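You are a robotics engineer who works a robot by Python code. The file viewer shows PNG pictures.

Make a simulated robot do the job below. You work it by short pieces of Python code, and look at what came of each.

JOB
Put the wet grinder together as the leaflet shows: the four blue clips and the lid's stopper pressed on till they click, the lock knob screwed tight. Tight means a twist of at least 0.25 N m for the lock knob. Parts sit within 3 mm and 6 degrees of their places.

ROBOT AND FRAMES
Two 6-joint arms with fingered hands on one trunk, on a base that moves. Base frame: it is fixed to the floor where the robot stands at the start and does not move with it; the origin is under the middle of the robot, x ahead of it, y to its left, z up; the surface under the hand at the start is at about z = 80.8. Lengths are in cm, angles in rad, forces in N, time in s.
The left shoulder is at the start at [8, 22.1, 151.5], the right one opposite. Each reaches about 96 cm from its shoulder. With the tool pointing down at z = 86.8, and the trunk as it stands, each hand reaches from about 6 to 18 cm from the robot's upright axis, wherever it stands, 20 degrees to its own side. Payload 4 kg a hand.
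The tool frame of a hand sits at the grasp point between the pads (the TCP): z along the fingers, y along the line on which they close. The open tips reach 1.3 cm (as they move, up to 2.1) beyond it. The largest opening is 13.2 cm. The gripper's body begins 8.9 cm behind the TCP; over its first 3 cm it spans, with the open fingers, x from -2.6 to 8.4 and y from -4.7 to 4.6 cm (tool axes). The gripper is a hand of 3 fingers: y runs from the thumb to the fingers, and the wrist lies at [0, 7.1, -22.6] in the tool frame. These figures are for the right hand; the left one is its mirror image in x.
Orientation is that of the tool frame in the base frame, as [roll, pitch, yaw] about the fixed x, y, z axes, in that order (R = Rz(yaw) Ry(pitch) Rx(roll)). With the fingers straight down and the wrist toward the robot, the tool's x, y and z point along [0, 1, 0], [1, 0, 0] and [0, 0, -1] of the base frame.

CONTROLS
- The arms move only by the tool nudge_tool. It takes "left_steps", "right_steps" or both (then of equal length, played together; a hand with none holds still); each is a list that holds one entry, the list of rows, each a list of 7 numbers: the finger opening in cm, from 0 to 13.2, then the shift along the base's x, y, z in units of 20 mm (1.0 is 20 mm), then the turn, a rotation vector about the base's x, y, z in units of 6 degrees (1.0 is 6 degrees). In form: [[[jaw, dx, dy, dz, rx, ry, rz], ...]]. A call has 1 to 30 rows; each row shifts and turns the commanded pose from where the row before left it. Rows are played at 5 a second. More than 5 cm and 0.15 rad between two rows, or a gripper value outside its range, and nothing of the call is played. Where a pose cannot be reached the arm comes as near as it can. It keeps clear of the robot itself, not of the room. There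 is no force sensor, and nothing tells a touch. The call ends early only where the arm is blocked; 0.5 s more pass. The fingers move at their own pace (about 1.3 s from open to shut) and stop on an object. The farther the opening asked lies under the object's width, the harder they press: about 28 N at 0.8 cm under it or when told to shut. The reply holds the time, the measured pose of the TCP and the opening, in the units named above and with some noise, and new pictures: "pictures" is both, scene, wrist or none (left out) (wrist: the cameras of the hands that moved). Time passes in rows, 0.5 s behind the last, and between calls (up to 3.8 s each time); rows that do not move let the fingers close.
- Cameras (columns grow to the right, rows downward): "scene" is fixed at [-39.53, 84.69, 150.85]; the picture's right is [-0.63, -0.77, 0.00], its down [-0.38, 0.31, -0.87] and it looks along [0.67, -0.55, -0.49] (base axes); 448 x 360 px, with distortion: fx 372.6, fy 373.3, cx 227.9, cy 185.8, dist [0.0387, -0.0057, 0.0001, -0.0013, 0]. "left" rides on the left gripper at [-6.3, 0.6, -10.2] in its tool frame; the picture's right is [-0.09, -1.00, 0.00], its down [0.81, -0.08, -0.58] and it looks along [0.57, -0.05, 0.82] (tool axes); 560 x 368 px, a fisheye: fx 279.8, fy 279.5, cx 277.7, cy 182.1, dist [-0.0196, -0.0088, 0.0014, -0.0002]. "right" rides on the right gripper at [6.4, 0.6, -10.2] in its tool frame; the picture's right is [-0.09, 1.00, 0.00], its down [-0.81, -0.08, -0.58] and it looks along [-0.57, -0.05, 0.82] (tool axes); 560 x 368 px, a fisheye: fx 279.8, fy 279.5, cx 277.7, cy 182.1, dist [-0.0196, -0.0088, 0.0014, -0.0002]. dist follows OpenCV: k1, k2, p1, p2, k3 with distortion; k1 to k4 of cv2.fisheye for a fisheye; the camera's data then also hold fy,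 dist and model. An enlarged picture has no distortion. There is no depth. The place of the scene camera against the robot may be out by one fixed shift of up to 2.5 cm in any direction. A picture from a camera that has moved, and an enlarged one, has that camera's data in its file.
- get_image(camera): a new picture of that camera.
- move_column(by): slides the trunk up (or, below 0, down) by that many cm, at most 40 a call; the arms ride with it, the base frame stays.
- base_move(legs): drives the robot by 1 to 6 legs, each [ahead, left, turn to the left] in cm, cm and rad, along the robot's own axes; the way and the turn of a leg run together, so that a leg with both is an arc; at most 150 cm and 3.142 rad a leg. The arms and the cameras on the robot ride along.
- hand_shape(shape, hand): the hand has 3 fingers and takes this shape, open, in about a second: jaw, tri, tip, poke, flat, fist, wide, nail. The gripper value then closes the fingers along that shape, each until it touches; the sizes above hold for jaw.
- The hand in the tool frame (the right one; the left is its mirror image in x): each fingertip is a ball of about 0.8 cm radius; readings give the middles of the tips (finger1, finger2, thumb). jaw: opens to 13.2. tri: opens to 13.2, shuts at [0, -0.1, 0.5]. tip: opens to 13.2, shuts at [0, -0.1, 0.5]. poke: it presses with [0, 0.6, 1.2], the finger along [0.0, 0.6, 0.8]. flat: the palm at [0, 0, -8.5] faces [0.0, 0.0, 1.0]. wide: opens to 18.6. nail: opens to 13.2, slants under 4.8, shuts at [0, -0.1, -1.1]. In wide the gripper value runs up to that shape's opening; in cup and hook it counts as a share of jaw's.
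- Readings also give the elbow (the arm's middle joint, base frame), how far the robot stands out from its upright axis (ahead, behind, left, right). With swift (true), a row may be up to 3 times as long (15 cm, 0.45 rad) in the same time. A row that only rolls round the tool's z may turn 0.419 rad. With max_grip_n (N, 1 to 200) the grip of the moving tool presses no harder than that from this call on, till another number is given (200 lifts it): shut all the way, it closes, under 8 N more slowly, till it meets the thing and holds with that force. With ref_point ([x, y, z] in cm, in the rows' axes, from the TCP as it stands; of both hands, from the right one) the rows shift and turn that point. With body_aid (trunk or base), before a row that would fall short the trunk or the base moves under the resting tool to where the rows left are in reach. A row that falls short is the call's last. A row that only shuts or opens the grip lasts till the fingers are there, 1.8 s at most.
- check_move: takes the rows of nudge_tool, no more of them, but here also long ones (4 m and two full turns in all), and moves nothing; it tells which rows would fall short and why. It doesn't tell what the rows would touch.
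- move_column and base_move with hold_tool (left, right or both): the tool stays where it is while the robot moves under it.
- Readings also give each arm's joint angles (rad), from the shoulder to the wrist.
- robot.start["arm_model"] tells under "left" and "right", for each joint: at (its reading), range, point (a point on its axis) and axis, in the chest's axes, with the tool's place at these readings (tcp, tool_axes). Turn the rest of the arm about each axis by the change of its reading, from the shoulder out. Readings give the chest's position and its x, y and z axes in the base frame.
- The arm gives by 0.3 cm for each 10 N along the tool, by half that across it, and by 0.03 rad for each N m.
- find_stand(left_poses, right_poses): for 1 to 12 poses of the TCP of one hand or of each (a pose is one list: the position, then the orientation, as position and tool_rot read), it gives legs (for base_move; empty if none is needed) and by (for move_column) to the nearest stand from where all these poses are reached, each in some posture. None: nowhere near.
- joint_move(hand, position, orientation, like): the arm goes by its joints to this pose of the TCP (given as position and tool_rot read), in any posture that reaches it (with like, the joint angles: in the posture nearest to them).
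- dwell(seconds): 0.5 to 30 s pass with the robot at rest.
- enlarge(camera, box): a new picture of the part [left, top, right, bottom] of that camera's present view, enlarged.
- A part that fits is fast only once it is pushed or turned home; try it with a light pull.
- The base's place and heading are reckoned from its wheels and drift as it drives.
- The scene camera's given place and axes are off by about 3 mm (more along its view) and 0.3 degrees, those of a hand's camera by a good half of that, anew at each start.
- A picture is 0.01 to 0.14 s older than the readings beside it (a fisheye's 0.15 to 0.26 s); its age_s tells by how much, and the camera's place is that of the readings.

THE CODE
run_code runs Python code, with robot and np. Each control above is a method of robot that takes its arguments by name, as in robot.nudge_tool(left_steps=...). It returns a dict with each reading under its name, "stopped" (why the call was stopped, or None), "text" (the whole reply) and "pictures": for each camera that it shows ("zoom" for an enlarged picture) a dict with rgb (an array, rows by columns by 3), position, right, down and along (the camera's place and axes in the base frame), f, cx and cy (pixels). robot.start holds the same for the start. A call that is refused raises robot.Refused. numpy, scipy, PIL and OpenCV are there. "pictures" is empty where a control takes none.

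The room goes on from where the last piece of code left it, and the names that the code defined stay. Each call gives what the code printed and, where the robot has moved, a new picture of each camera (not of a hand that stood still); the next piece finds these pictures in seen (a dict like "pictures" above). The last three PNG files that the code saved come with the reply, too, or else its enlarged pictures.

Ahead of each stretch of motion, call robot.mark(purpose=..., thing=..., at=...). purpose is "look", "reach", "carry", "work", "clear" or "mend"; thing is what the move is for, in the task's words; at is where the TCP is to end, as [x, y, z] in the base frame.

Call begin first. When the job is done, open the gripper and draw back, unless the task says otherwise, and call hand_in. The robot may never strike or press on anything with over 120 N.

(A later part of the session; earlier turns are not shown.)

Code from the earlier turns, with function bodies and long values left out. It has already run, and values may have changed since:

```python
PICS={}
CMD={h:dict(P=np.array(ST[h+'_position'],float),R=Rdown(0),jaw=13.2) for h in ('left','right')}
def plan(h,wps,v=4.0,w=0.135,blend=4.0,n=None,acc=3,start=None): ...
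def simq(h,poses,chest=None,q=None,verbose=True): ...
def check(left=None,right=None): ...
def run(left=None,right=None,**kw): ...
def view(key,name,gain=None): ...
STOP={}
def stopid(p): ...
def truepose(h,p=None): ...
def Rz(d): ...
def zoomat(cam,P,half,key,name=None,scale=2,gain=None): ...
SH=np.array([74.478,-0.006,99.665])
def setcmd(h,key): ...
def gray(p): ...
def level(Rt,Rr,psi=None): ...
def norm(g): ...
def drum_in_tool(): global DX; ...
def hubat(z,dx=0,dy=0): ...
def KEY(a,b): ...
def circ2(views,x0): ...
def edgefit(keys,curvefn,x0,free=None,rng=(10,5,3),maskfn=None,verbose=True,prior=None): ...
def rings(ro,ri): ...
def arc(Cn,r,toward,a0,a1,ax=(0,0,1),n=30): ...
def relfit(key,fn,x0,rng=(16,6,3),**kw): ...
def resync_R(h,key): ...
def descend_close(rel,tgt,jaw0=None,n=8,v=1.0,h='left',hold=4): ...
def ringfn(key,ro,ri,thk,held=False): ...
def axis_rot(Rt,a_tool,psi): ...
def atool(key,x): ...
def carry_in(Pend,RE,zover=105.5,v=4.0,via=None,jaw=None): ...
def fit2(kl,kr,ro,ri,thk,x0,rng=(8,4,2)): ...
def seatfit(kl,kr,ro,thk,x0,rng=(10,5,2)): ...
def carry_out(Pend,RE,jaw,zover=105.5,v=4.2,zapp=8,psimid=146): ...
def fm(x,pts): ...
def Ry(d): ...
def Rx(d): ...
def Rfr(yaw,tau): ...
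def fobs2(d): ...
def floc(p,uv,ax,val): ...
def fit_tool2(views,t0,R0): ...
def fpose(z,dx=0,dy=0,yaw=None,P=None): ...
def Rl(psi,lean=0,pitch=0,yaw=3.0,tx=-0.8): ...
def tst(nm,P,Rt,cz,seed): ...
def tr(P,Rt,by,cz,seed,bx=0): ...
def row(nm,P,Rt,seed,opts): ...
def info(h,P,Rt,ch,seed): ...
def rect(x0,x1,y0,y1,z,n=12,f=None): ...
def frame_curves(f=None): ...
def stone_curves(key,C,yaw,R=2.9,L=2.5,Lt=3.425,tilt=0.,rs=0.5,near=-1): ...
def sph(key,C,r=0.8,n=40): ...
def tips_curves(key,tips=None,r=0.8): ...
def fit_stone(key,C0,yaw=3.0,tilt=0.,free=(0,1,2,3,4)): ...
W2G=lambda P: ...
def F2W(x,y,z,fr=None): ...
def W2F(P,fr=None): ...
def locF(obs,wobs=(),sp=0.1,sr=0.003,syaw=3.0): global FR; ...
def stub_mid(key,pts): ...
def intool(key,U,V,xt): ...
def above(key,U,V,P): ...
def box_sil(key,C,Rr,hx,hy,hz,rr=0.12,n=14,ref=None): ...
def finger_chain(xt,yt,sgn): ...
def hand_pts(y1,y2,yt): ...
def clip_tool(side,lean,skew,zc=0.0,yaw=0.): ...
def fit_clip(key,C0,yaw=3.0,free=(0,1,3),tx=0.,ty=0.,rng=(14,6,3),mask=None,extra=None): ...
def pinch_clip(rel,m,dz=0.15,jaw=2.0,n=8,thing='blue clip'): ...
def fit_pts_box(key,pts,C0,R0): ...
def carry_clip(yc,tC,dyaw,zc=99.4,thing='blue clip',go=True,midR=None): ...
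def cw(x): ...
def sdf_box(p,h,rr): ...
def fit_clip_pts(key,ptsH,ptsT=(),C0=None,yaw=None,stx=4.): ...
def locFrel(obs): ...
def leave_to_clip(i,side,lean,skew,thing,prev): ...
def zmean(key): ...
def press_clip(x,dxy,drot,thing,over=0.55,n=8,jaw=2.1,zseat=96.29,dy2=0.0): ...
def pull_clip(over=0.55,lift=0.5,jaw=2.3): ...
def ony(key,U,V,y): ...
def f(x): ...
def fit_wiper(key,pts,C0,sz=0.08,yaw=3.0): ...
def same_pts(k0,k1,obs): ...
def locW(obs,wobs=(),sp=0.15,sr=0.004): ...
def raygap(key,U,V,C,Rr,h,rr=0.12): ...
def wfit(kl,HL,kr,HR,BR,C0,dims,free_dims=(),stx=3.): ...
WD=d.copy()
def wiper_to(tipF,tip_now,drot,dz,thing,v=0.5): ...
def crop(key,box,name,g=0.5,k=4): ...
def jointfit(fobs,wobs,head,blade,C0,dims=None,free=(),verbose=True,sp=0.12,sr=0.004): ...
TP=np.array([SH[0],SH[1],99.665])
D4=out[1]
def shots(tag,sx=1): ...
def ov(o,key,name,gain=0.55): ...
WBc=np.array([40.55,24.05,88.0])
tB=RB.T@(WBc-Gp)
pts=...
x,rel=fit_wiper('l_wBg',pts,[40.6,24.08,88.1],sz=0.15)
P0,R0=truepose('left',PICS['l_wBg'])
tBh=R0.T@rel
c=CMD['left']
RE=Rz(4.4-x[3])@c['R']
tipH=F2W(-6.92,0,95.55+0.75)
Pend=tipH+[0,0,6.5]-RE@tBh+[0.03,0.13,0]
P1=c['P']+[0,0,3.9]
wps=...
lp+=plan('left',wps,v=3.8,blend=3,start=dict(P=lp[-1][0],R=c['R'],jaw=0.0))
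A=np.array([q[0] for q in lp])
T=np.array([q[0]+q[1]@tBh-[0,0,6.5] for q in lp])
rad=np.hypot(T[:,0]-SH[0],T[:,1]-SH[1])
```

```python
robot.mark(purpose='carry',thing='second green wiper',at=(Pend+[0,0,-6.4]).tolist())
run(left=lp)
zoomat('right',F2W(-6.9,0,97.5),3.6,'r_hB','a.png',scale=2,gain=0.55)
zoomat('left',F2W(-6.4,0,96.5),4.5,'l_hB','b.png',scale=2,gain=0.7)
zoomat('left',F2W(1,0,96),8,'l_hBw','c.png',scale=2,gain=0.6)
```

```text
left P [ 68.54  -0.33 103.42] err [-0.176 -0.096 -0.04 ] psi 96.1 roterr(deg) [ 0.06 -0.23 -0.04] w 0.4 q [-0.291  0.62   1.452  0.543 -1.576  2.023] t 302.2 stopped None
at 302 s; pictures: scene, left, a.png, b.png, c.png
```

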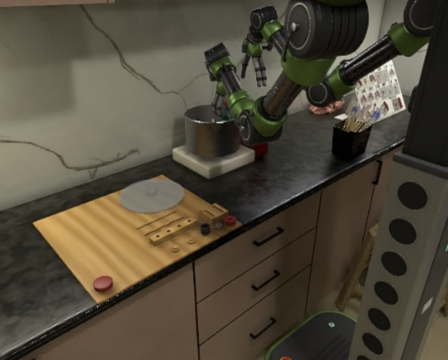

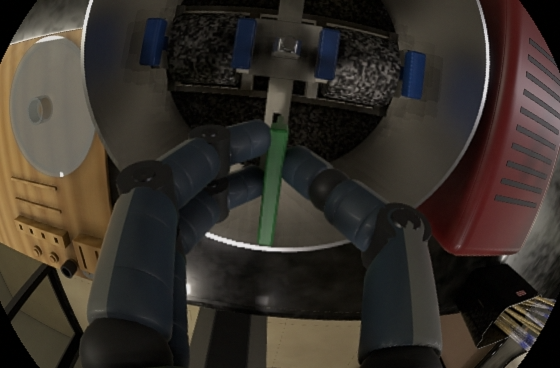

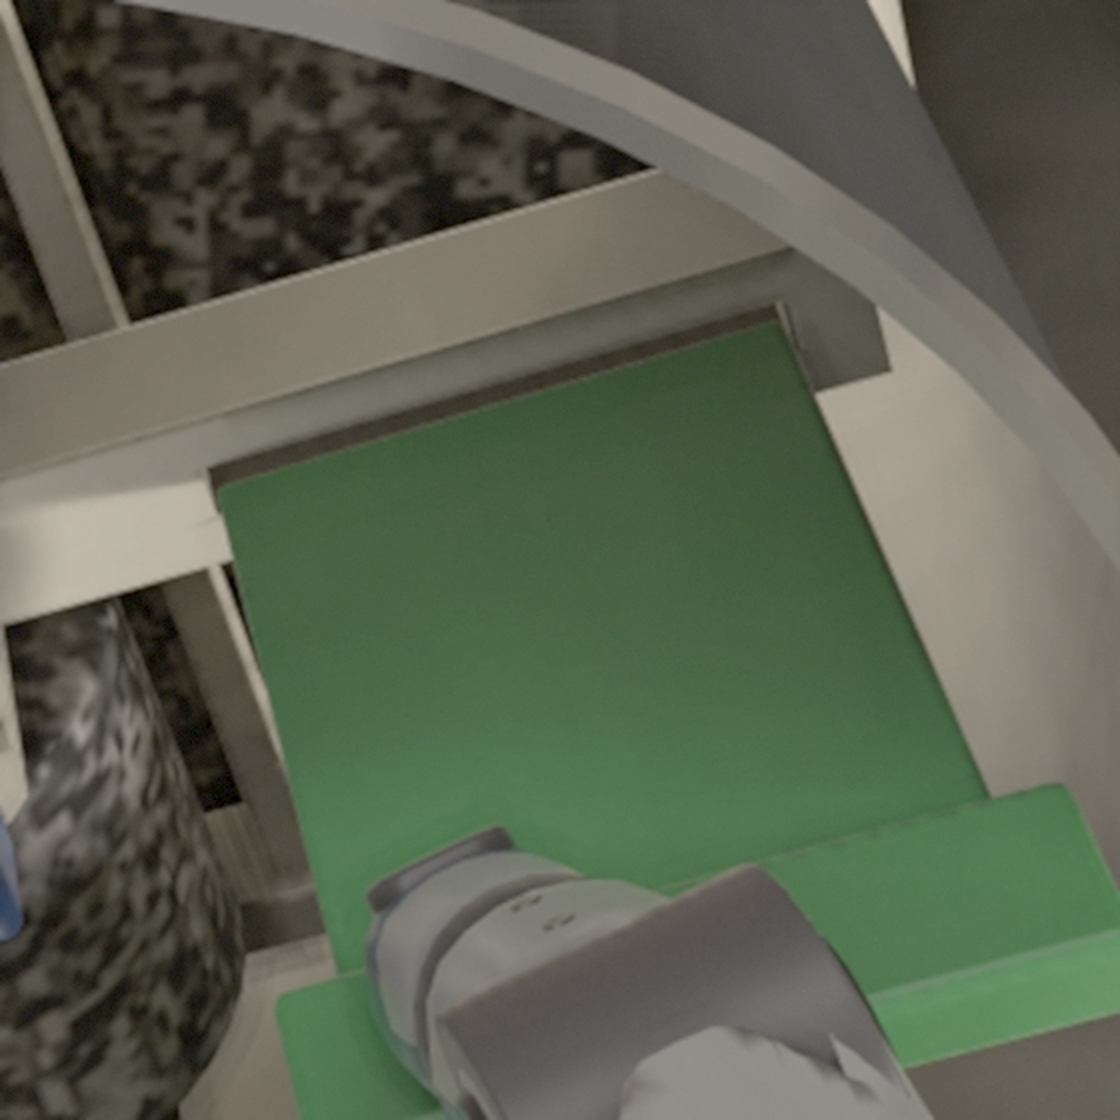

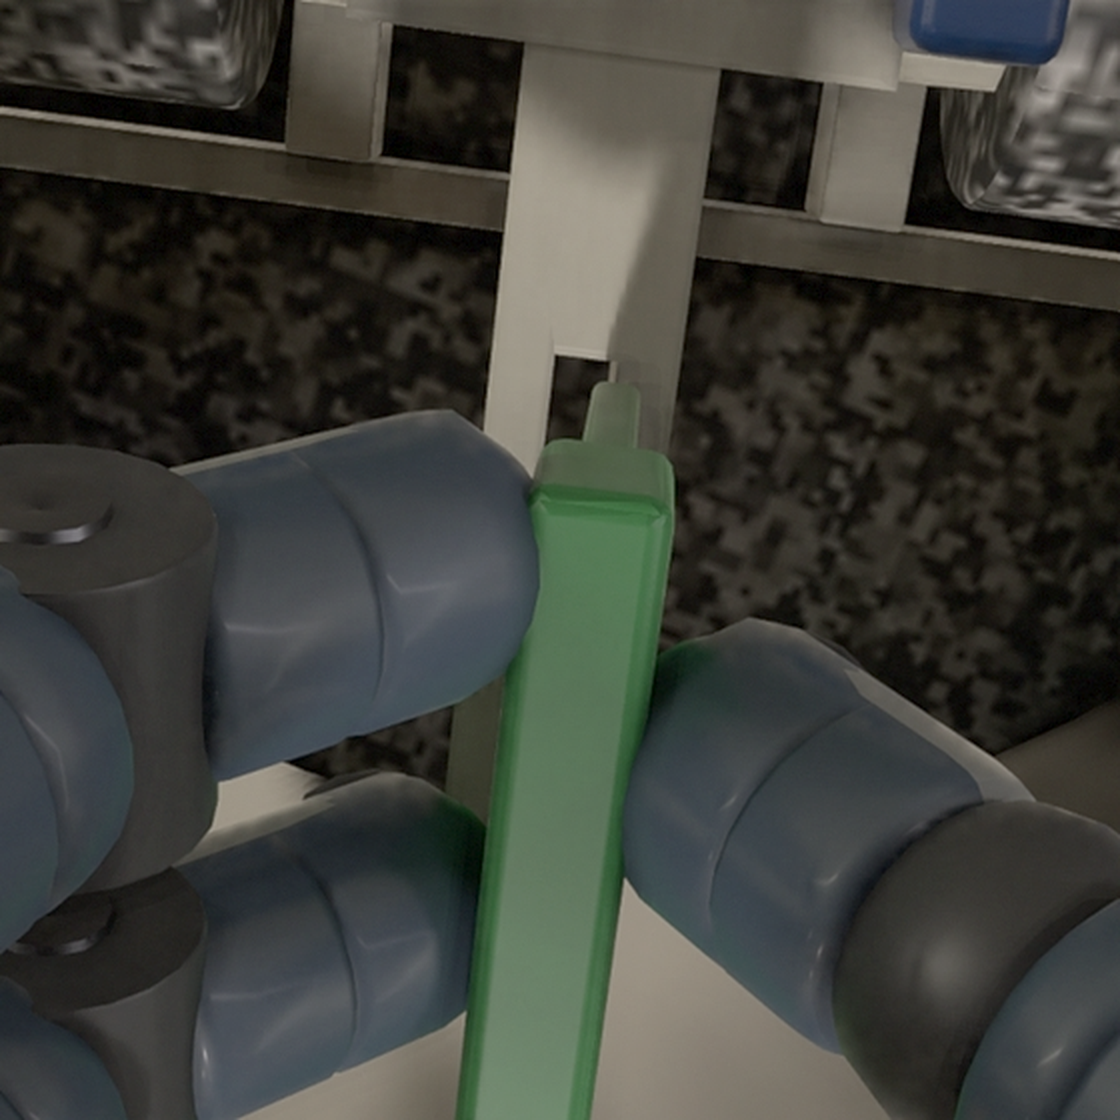

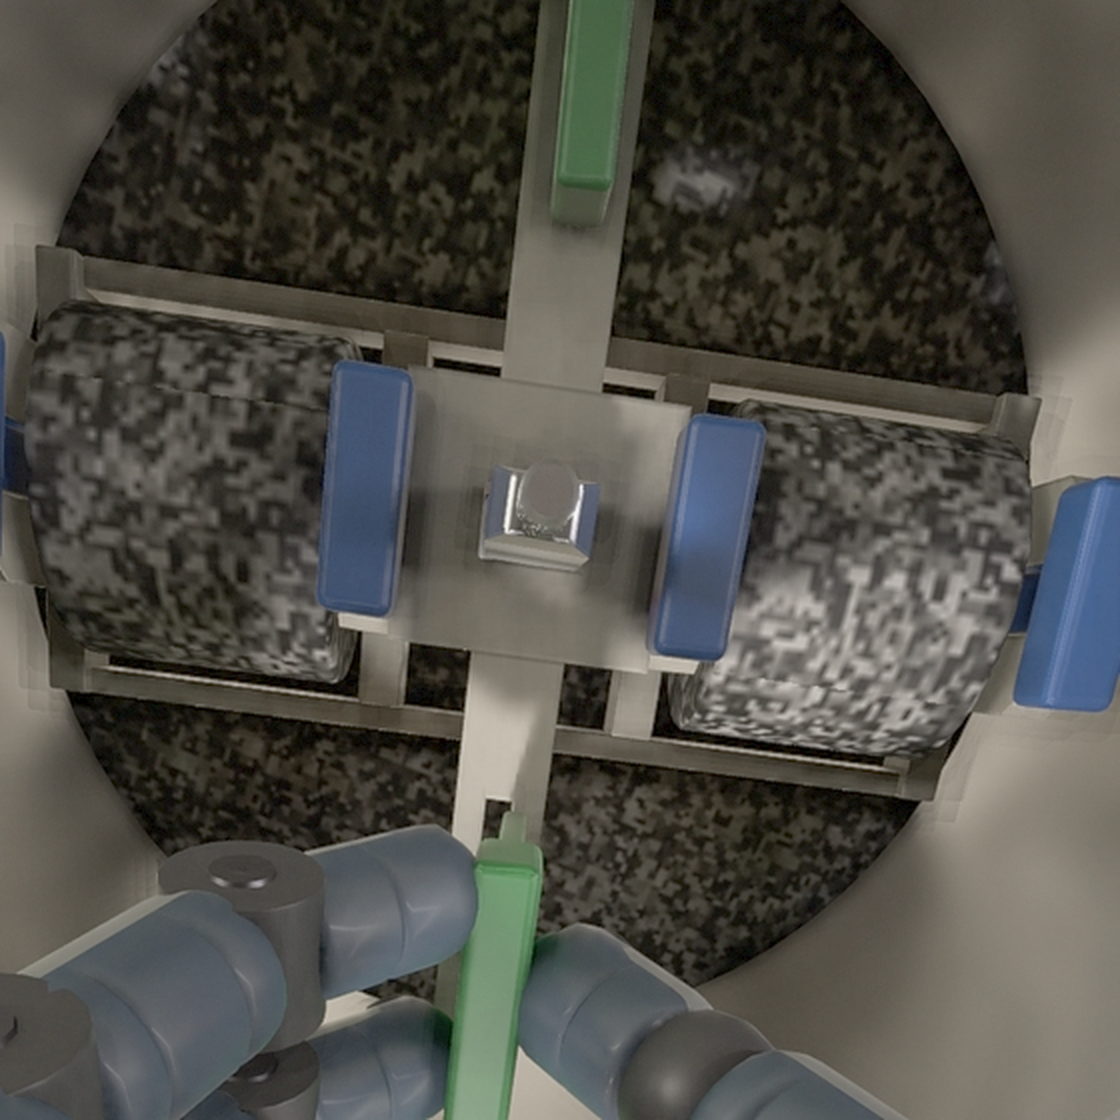

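```python
fB=[('l_hB',(-2.03,0.8,0),524,42),('l_hB',(-2.03,-0.8,0),720,70),('l_hB',(-4.44,0.27,0),553,354),('l_hB',(-4.44,-0.27,0),617,362),
('l_hBw',(2.03,0.8,0),503,378),('l_hBw',(2.03,-0.8,0),603,392),('l_hBw',(-2.03,0.8,0),470,650),('l_hBw',(-2.03,-0.8,0),561,662),
('r_hB',(-4.44,-0.27,0),207,467),('r_hB',(-4.44,0.27,0),216,516),('r_hB',(-9.4,-0.27,0),785,303),('r_hB',(-10.1,0.8,0),890,371)]
wB=[('l_hBw',TP,551,490)]
hB=[('l_hB',U,V) for U,V in [(503,690),(487,820),(470,970),(458,1100),(673,520),(660,640),(621,900),(597,1100),(560,439),(640,449)]]+[('r_hB',U,V) for U,V in [(290,1075),(310,987),(1020,793),(1095,845),(1000,1041)]]
bB=[('r_hB',U,V) for U,V in [(300,465),(700,345),(240,585),(320,915),(830,432),(975,770)]]+[('l_hB',U,V) for U,V in [(588,410),(639,415),(617,383)]]
oB=jointfit(fB,wB,hB,bB,[67.4,-0.6,102.7],dims=D4,free=(3,4,5))
ov(oB,'r_hB','a.png'); ov(oB,'l_hB','b.png')
```

```text
res pts [-0.    0.01 -0.01  0.   -0.01 -0.01 -0.02 -0.01 -0.02 -0.02 -0.01 -0.01  0.02  0.02  0.04  0.04 -0.04  0.01  0.03 -0.03 -0.01  0.    0.    0.01 -0.    0.  ]
res sil [ 0.01  0.01  0.02  0.   -0.    0.02  0.    0.02 -0.   -0.   -0.01  0.   -0.01  0.01 -0.01  0.   -0.   -0.    0.02  0.   -0.01 -0.   -0.   -0.  ]
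cams [ 0.05 -0.03 -0.13] [ 0.07 -0.03  0.08] [-0.04  0.02  0.04] [ 0.02  0.04 -0.02]
frame [-0.05  0.07  0.14  3.91 -1.98  0.54] sd [0.02 0.03 0.09 0.24 1.55 0.43]
wiper [ 67.48  -0.48 102.64   4.35  -2.22  -0.48] sd [0.03 0.03 0.08 0.25 0.23 0.19 0.01 0.01 0.02] dims [2.887 0.392 0.765 2.391 0.202 2.823]
corner -1 [-9.31 -0.36  0.46]
corner 1 [-4.53 -0.32  0.55]
at 302 s; pictures: a.png, b.png
```

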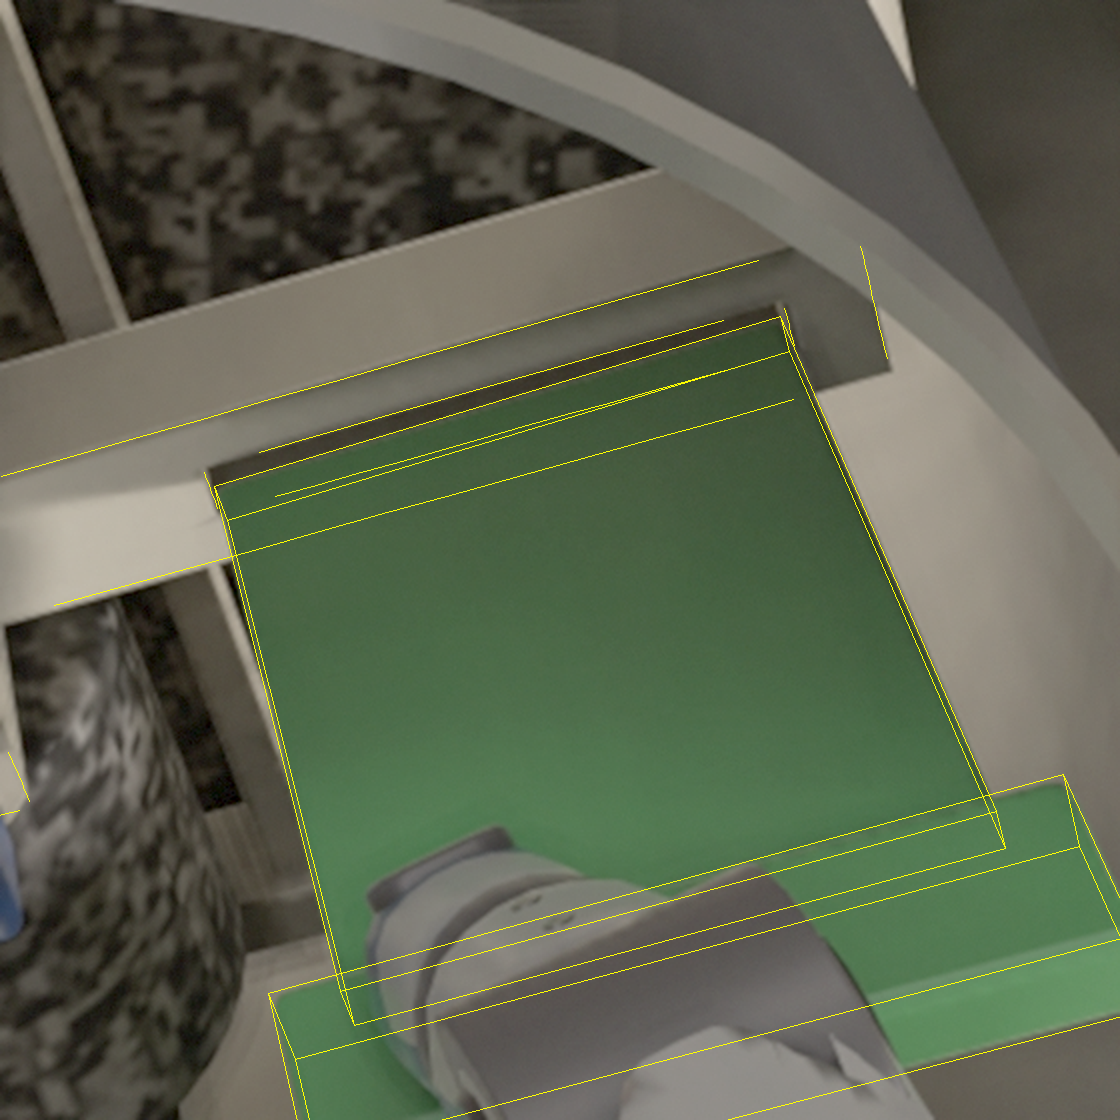

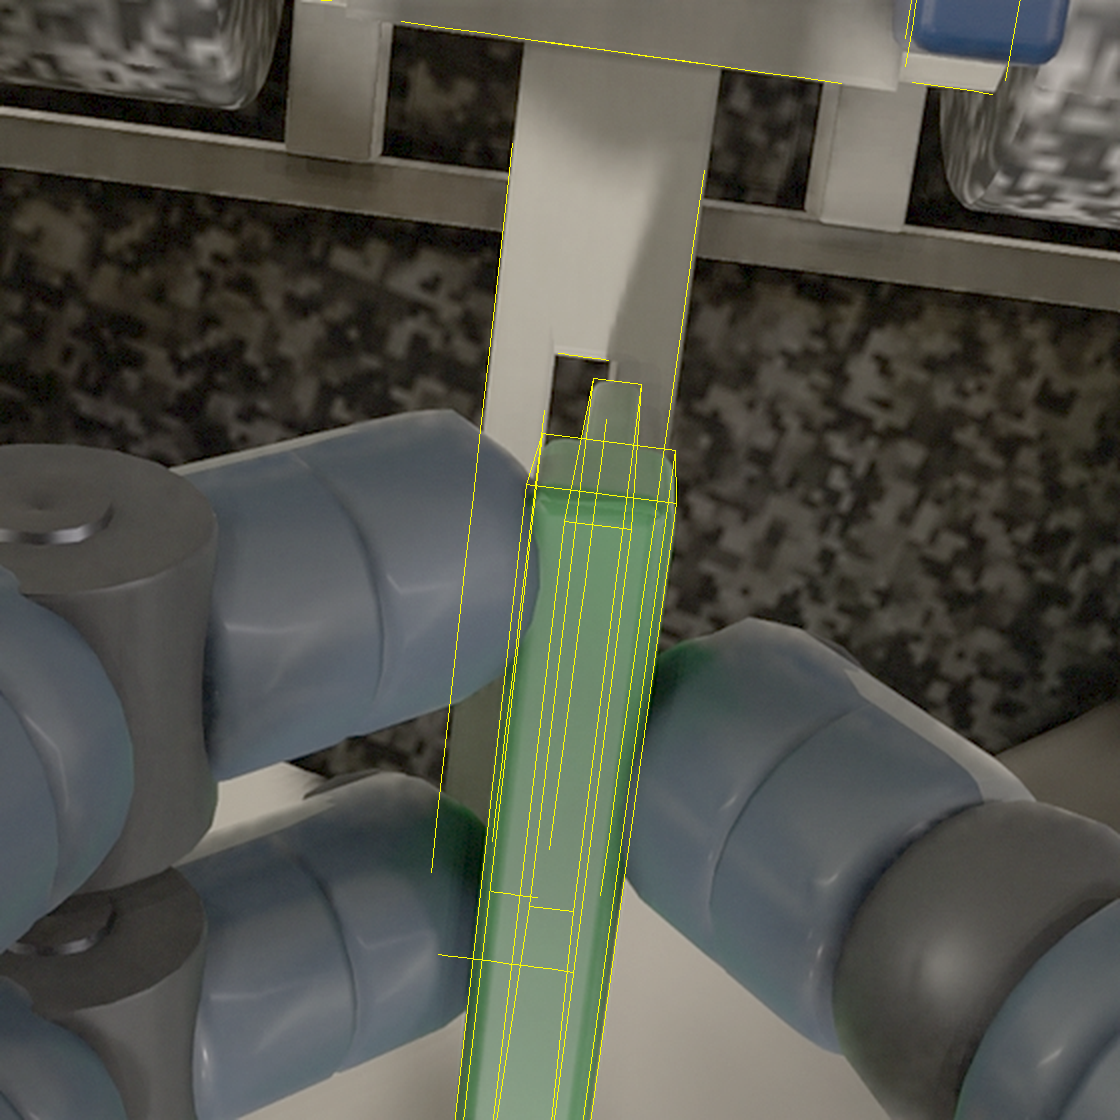

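```python
x,d,(o0,Rf),(C,Rr)=oB
c=CMD['left']; tip=C-Rr@[0,0,d[2]+2*d[5]]
STOP[stopid(PICS['l_hB'])]=x[:6]
P0,R0=truepose('left',PICS['l_hB']); arm_=tip-P0; print('tip rel TCP',arm_)
dR=Rz(-0.4)@Rx(2.0)@Ry(1.0)
shift=Rz(3.9)@np.array([0.0,0.325,-0.3])
Pn=c['P']+shift+arm_-dR@arm_; print(Pn-c['P'])
lp=plan('left',[(Pn,dR@c['R'],None)],n=3,acc=1)
run(left=lp)
zoomat('right',F2W(-6.9,0,97.5),3.6,'r_hB2','a.png',scale=2,gain=0.55)
zoomat('left',F2W(-5,0,96),2.5,'l_hB2','b.png',scale=2,gain=0.7)
```

```text
tip rel TCP [-1.051 -0.362 -7.064]
[ 0.102  0.07  -0.311]
left P [ 68.68  -0.24 103.22] err [-0.138 -0.076  0.071] psi 95.9 roterr(deg) [ 0.08 -0.05  0.24] w 0.4 q [-0.3    0.639  1.421  0.511 -1.593  2.028] t 303.2 stopped None
at 303 s; pictures: scene, a.png, b.png
```

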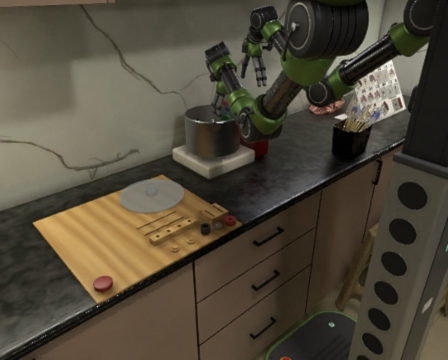

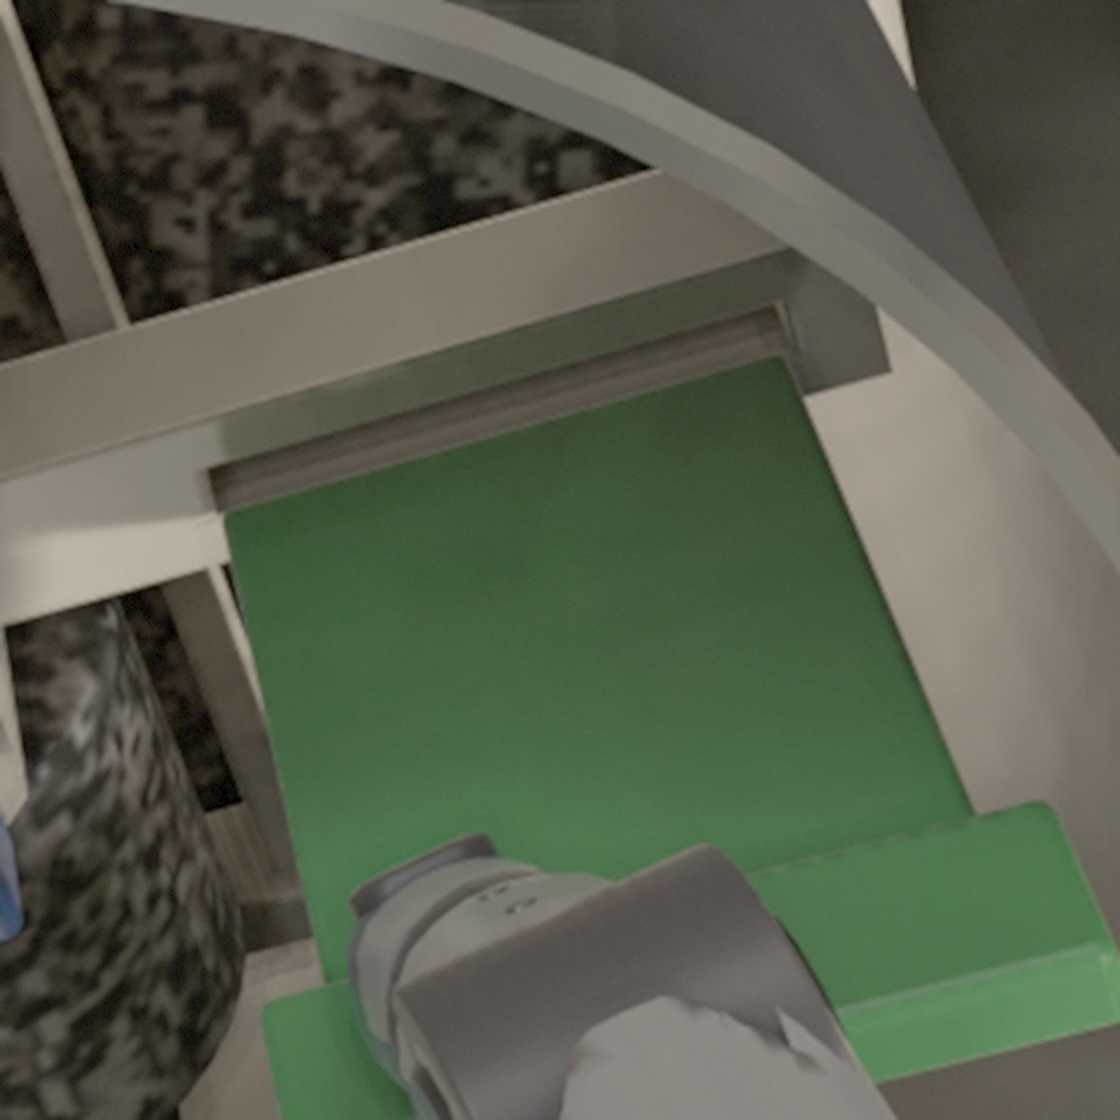

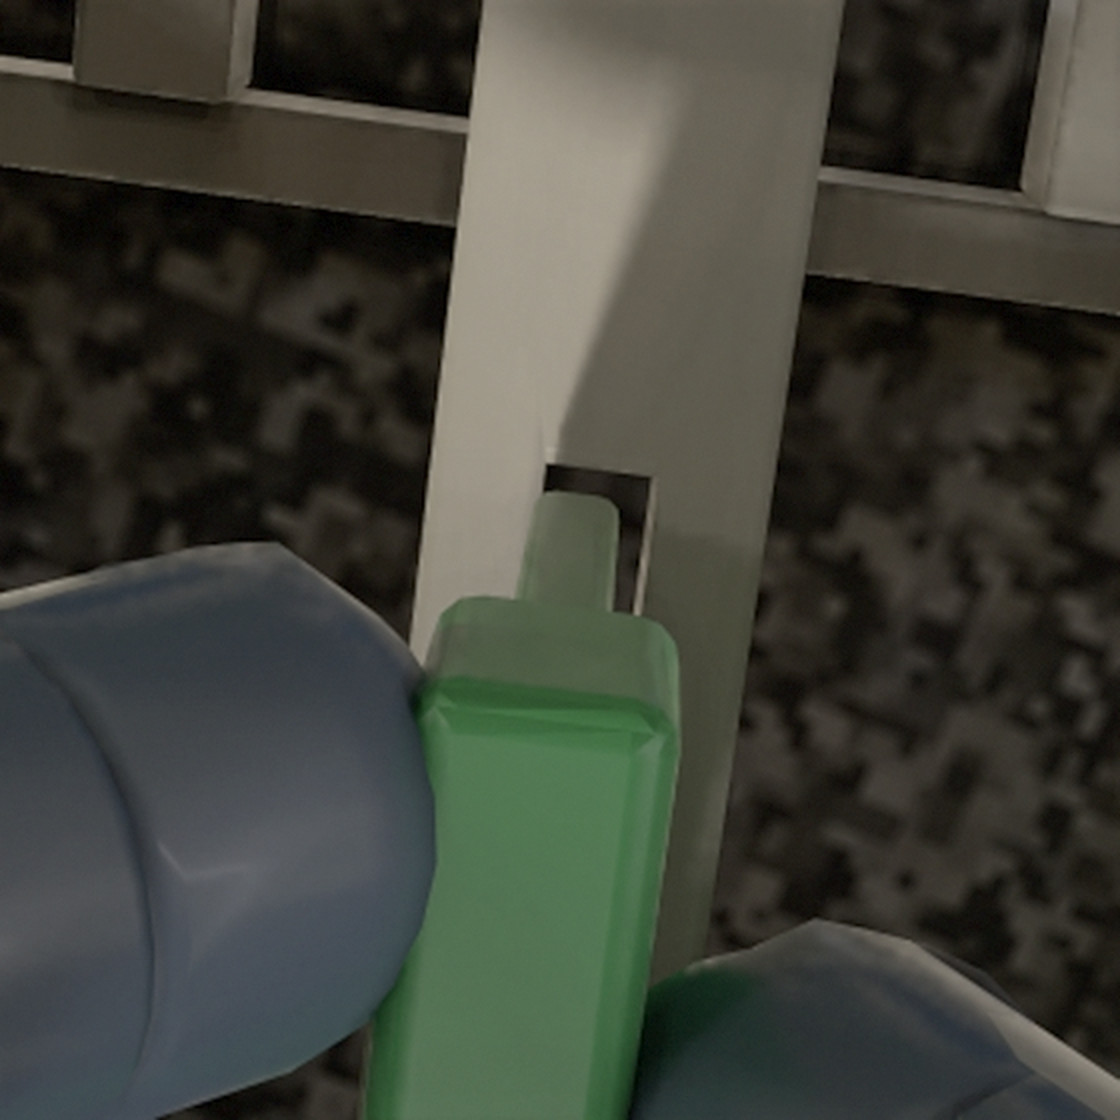

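```python
c=CMD['left']; d=Rz(3.9)@np.array([-0.025,-0.10,0])
lp=[(c['P']+d+[0,0,z],c['R'],0.0) for z in (0,-0.1,-0.3,-0.55,-0.8)]
run(left=lp)
zoomat('right',F2W(-6.9,0,97.5),3.6,'r_hB3','a.png',scale=2,gain=0.55)
zoomat('left',F2W(-5,0,96),2.5,'l_hB3','b.png',scale=2,gain=0.7)
```

```text
left P [ 68.71  -0.48 102.42] err [-0.09  -0.214  0.071] psi 95.9 roterr(deg) [ 0.08 -0.05  0.24] w 0.4 q [-0.302  0.632  1.408  0.51  -1.574  2.019] t 304.6 stopped None
at 305 s; pictures: scene, left, a.png, b.png
```

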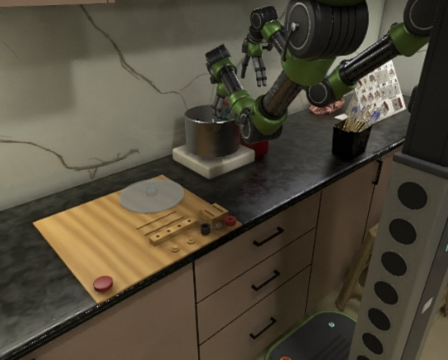

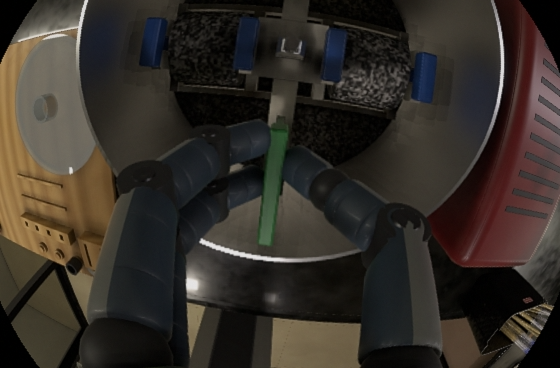

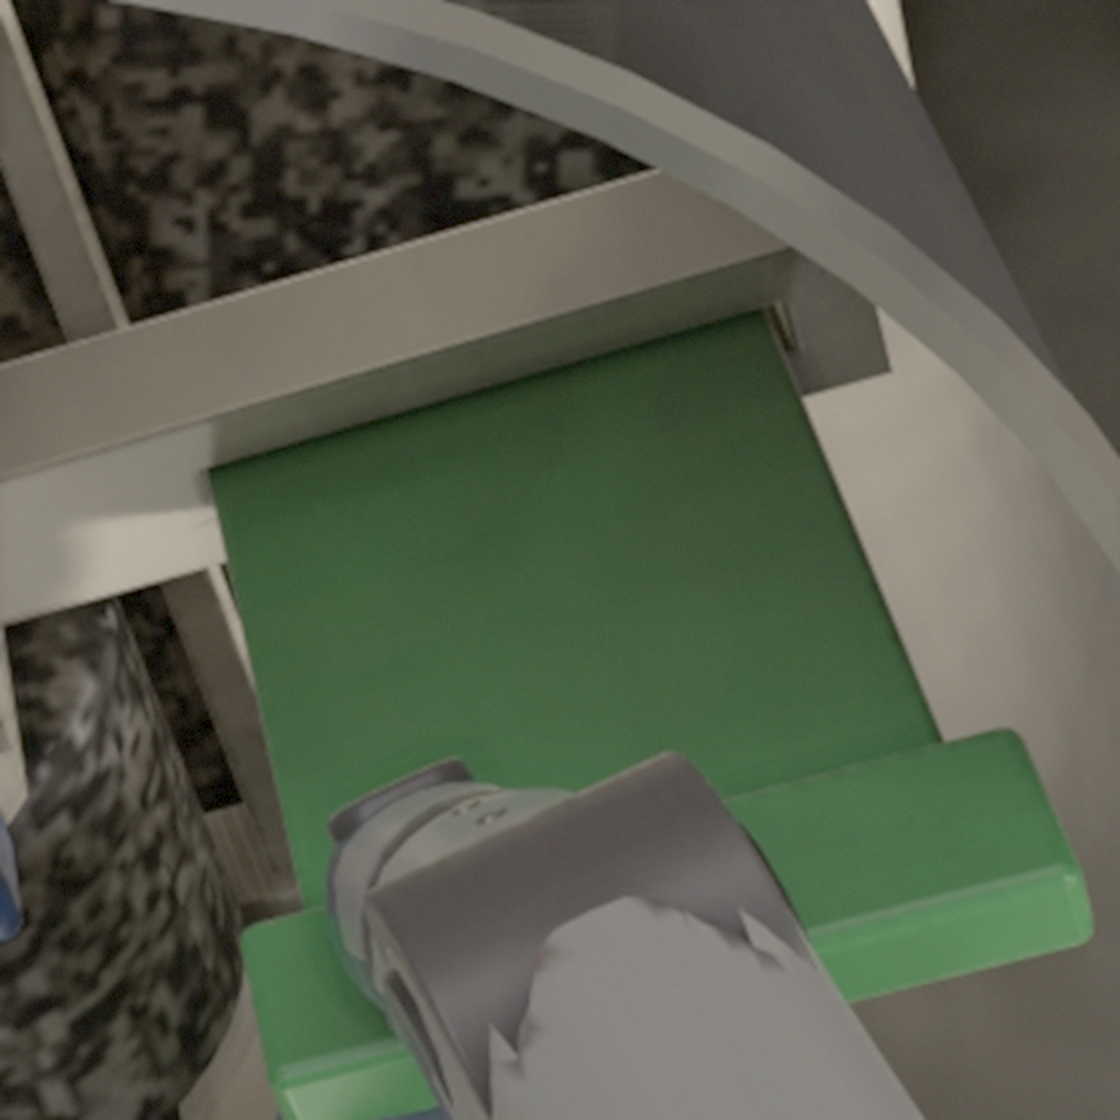

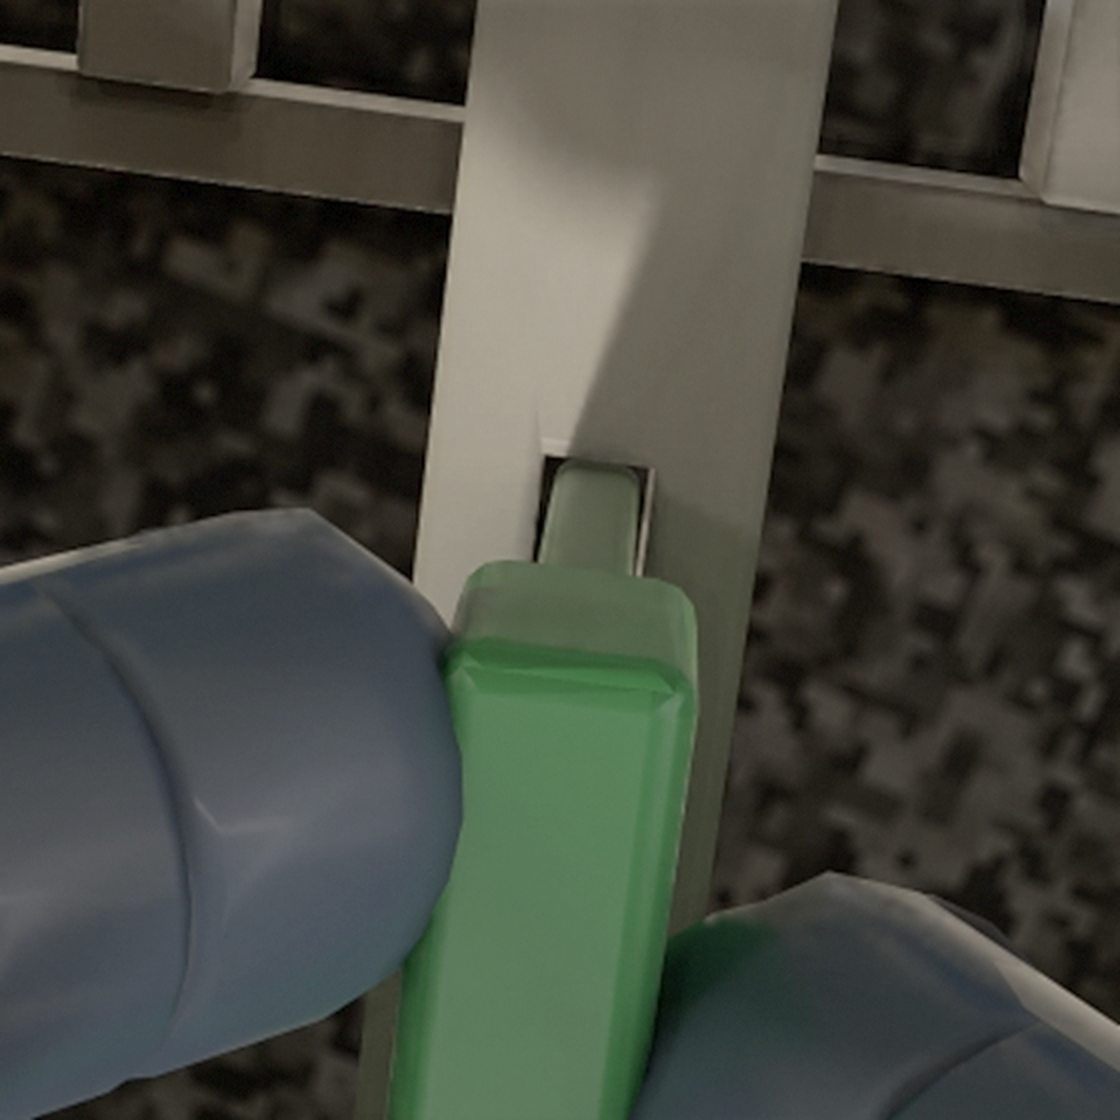

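```python
c=CMD['left']; Pn=c['P']+[-0.10,0,-4.85]; Rn=Ry(-0.6)@c['R']
Pt=Pn+[-0.1,-0.13,0.05]
for jw in (0.5,1.6):
    best=[]
    for nm,t,p,r in hand_pts(0.8+jw/2,0.8+jw/2,-0.9-jw/2+0.2):
        w=Pt+Rn@p; rad=np.hypot(w[0]-SH[0],w[1]-SH[1]); dd=np.hypot(max(10.78-rad,0),max(w[2]-102,0))-r
        f=W2F(w); da=np.hypot(max(abs(f[1])-0.8,0),max(f[2]-95.55,0))-r
        best.append((dd,da,nm,t))
    print(jw,min(best),min(best,key=lambda b:b[1]))
```

```text
0.5 (np.float64(0.514222410287078), np.float64(6.077663295180382), 'f1', np.float64(2.0)) (np.float64(2.9153106333595), np.float64(0.519756250891092), 'f1', np.float64(0.0))
1.6 (np.float64(0.41016881927467064), np.float64(6.189679253542922), 'f1', np.float64(2.0)) (np.float64(2.7950483805105035), np.float64(0.7421367782289665), 'f1', np.float64(0.0))
at 305 s; pictures: none, as the robot has not moved
```

```python
Pn=c['P']+[-0.10,0,-5.12]
lp=plan('left',[(Pn,Rn,None)],v=0.85,acc=2)
run(left=lp)
zoomat('right',F2W(-6.9,0,95.8),4.5,'r_sB','a.png',scale=2,gain=0.55)
```

```text
left P [68.62 -0.36 97.27] err [-0.08  -0.094  0.041] psi 96.1 roterr(deg) [ 0.24 -0.01  0.38] w 0.4 q [-0.304  0.583  1.337  0.51  -1.459  1.955] t 306.6 stopped None
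at 307 s; pictures: scene, left, a.png
```

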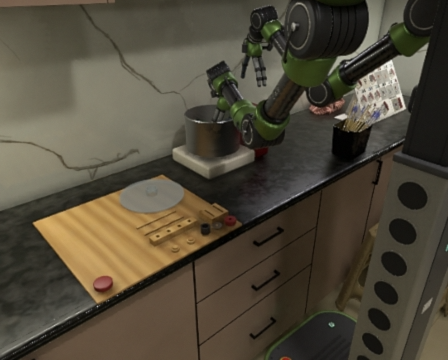

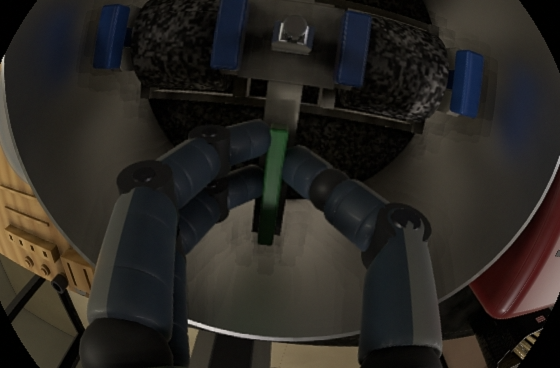

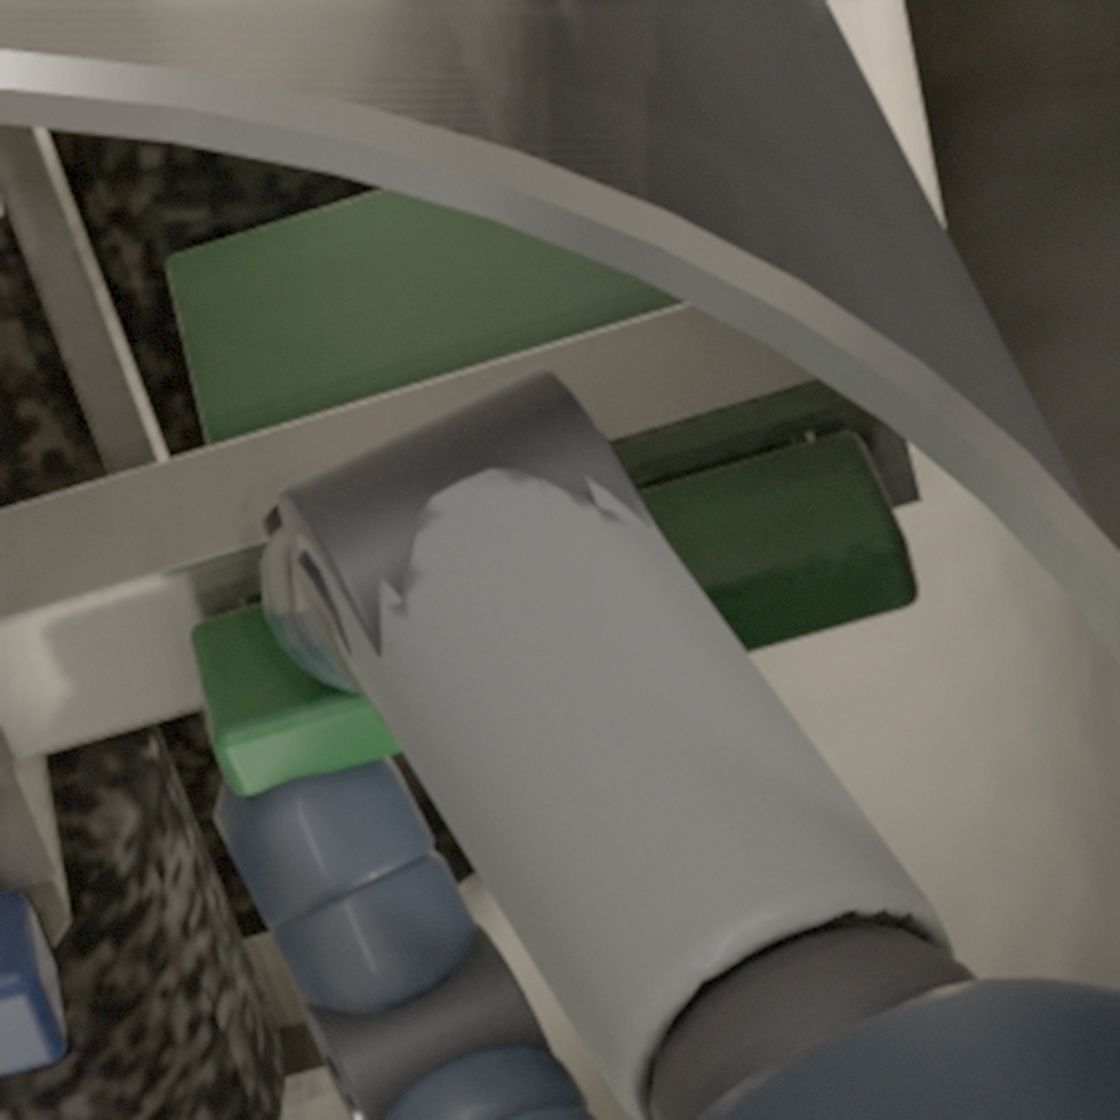

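```python
view('r_slv','a.png',0.7); view('r_wsh','b.png',0.7); view('l_wA','c.png',0.7)
print(PICS['r_slv']['position'],PICS['r_wsh']['position'])
for y in (0.8,1.5,2.5): print(np.array(finger_chain(1.2,y,1)).round(2).tolist(), np.array(finger_chain(0,-y,-1)).round(2).tolist())
```

```text
[39.93 32.12 99.3 ] [39.93 32.12 99.3 ]
[[1.2, 0.8, 0.5], [1.2, 3.18, -1.15], [1.2, 4.42, -4.4], [1.2, 3.3, -9.0]] [[0.0, 0.8, 0.37], [0.0, -1.18, -1.15], [0.0, -4.26, -4.4], [0.0, -3.3, -9.0]]
[[1.2, 1.5, 0.5], [1.2, 3.61, -1.15], [1.2, 4.69, -4.4], [1.2, 3.3, -9.0]] [[0.0, 1.5, 0.37], [0.0, -0.66, -1.15], [0.0, -4.03, -4.4], [0.0, -3.3, -9.0]]
[[1.2, 2.5, 0.5], [1.2, 4.23, -1.15], [1.2, 5.07, -4.4], [1.2, 3.3, -9.0]] [[0.0, 2.5, 0.37], [0.0, 0.09, -1.15], [0.0, -3.7, -4.4], [0.0, -3.3, -9.0]]
at 307 s; pictures: a.png, b.png, c.png
```

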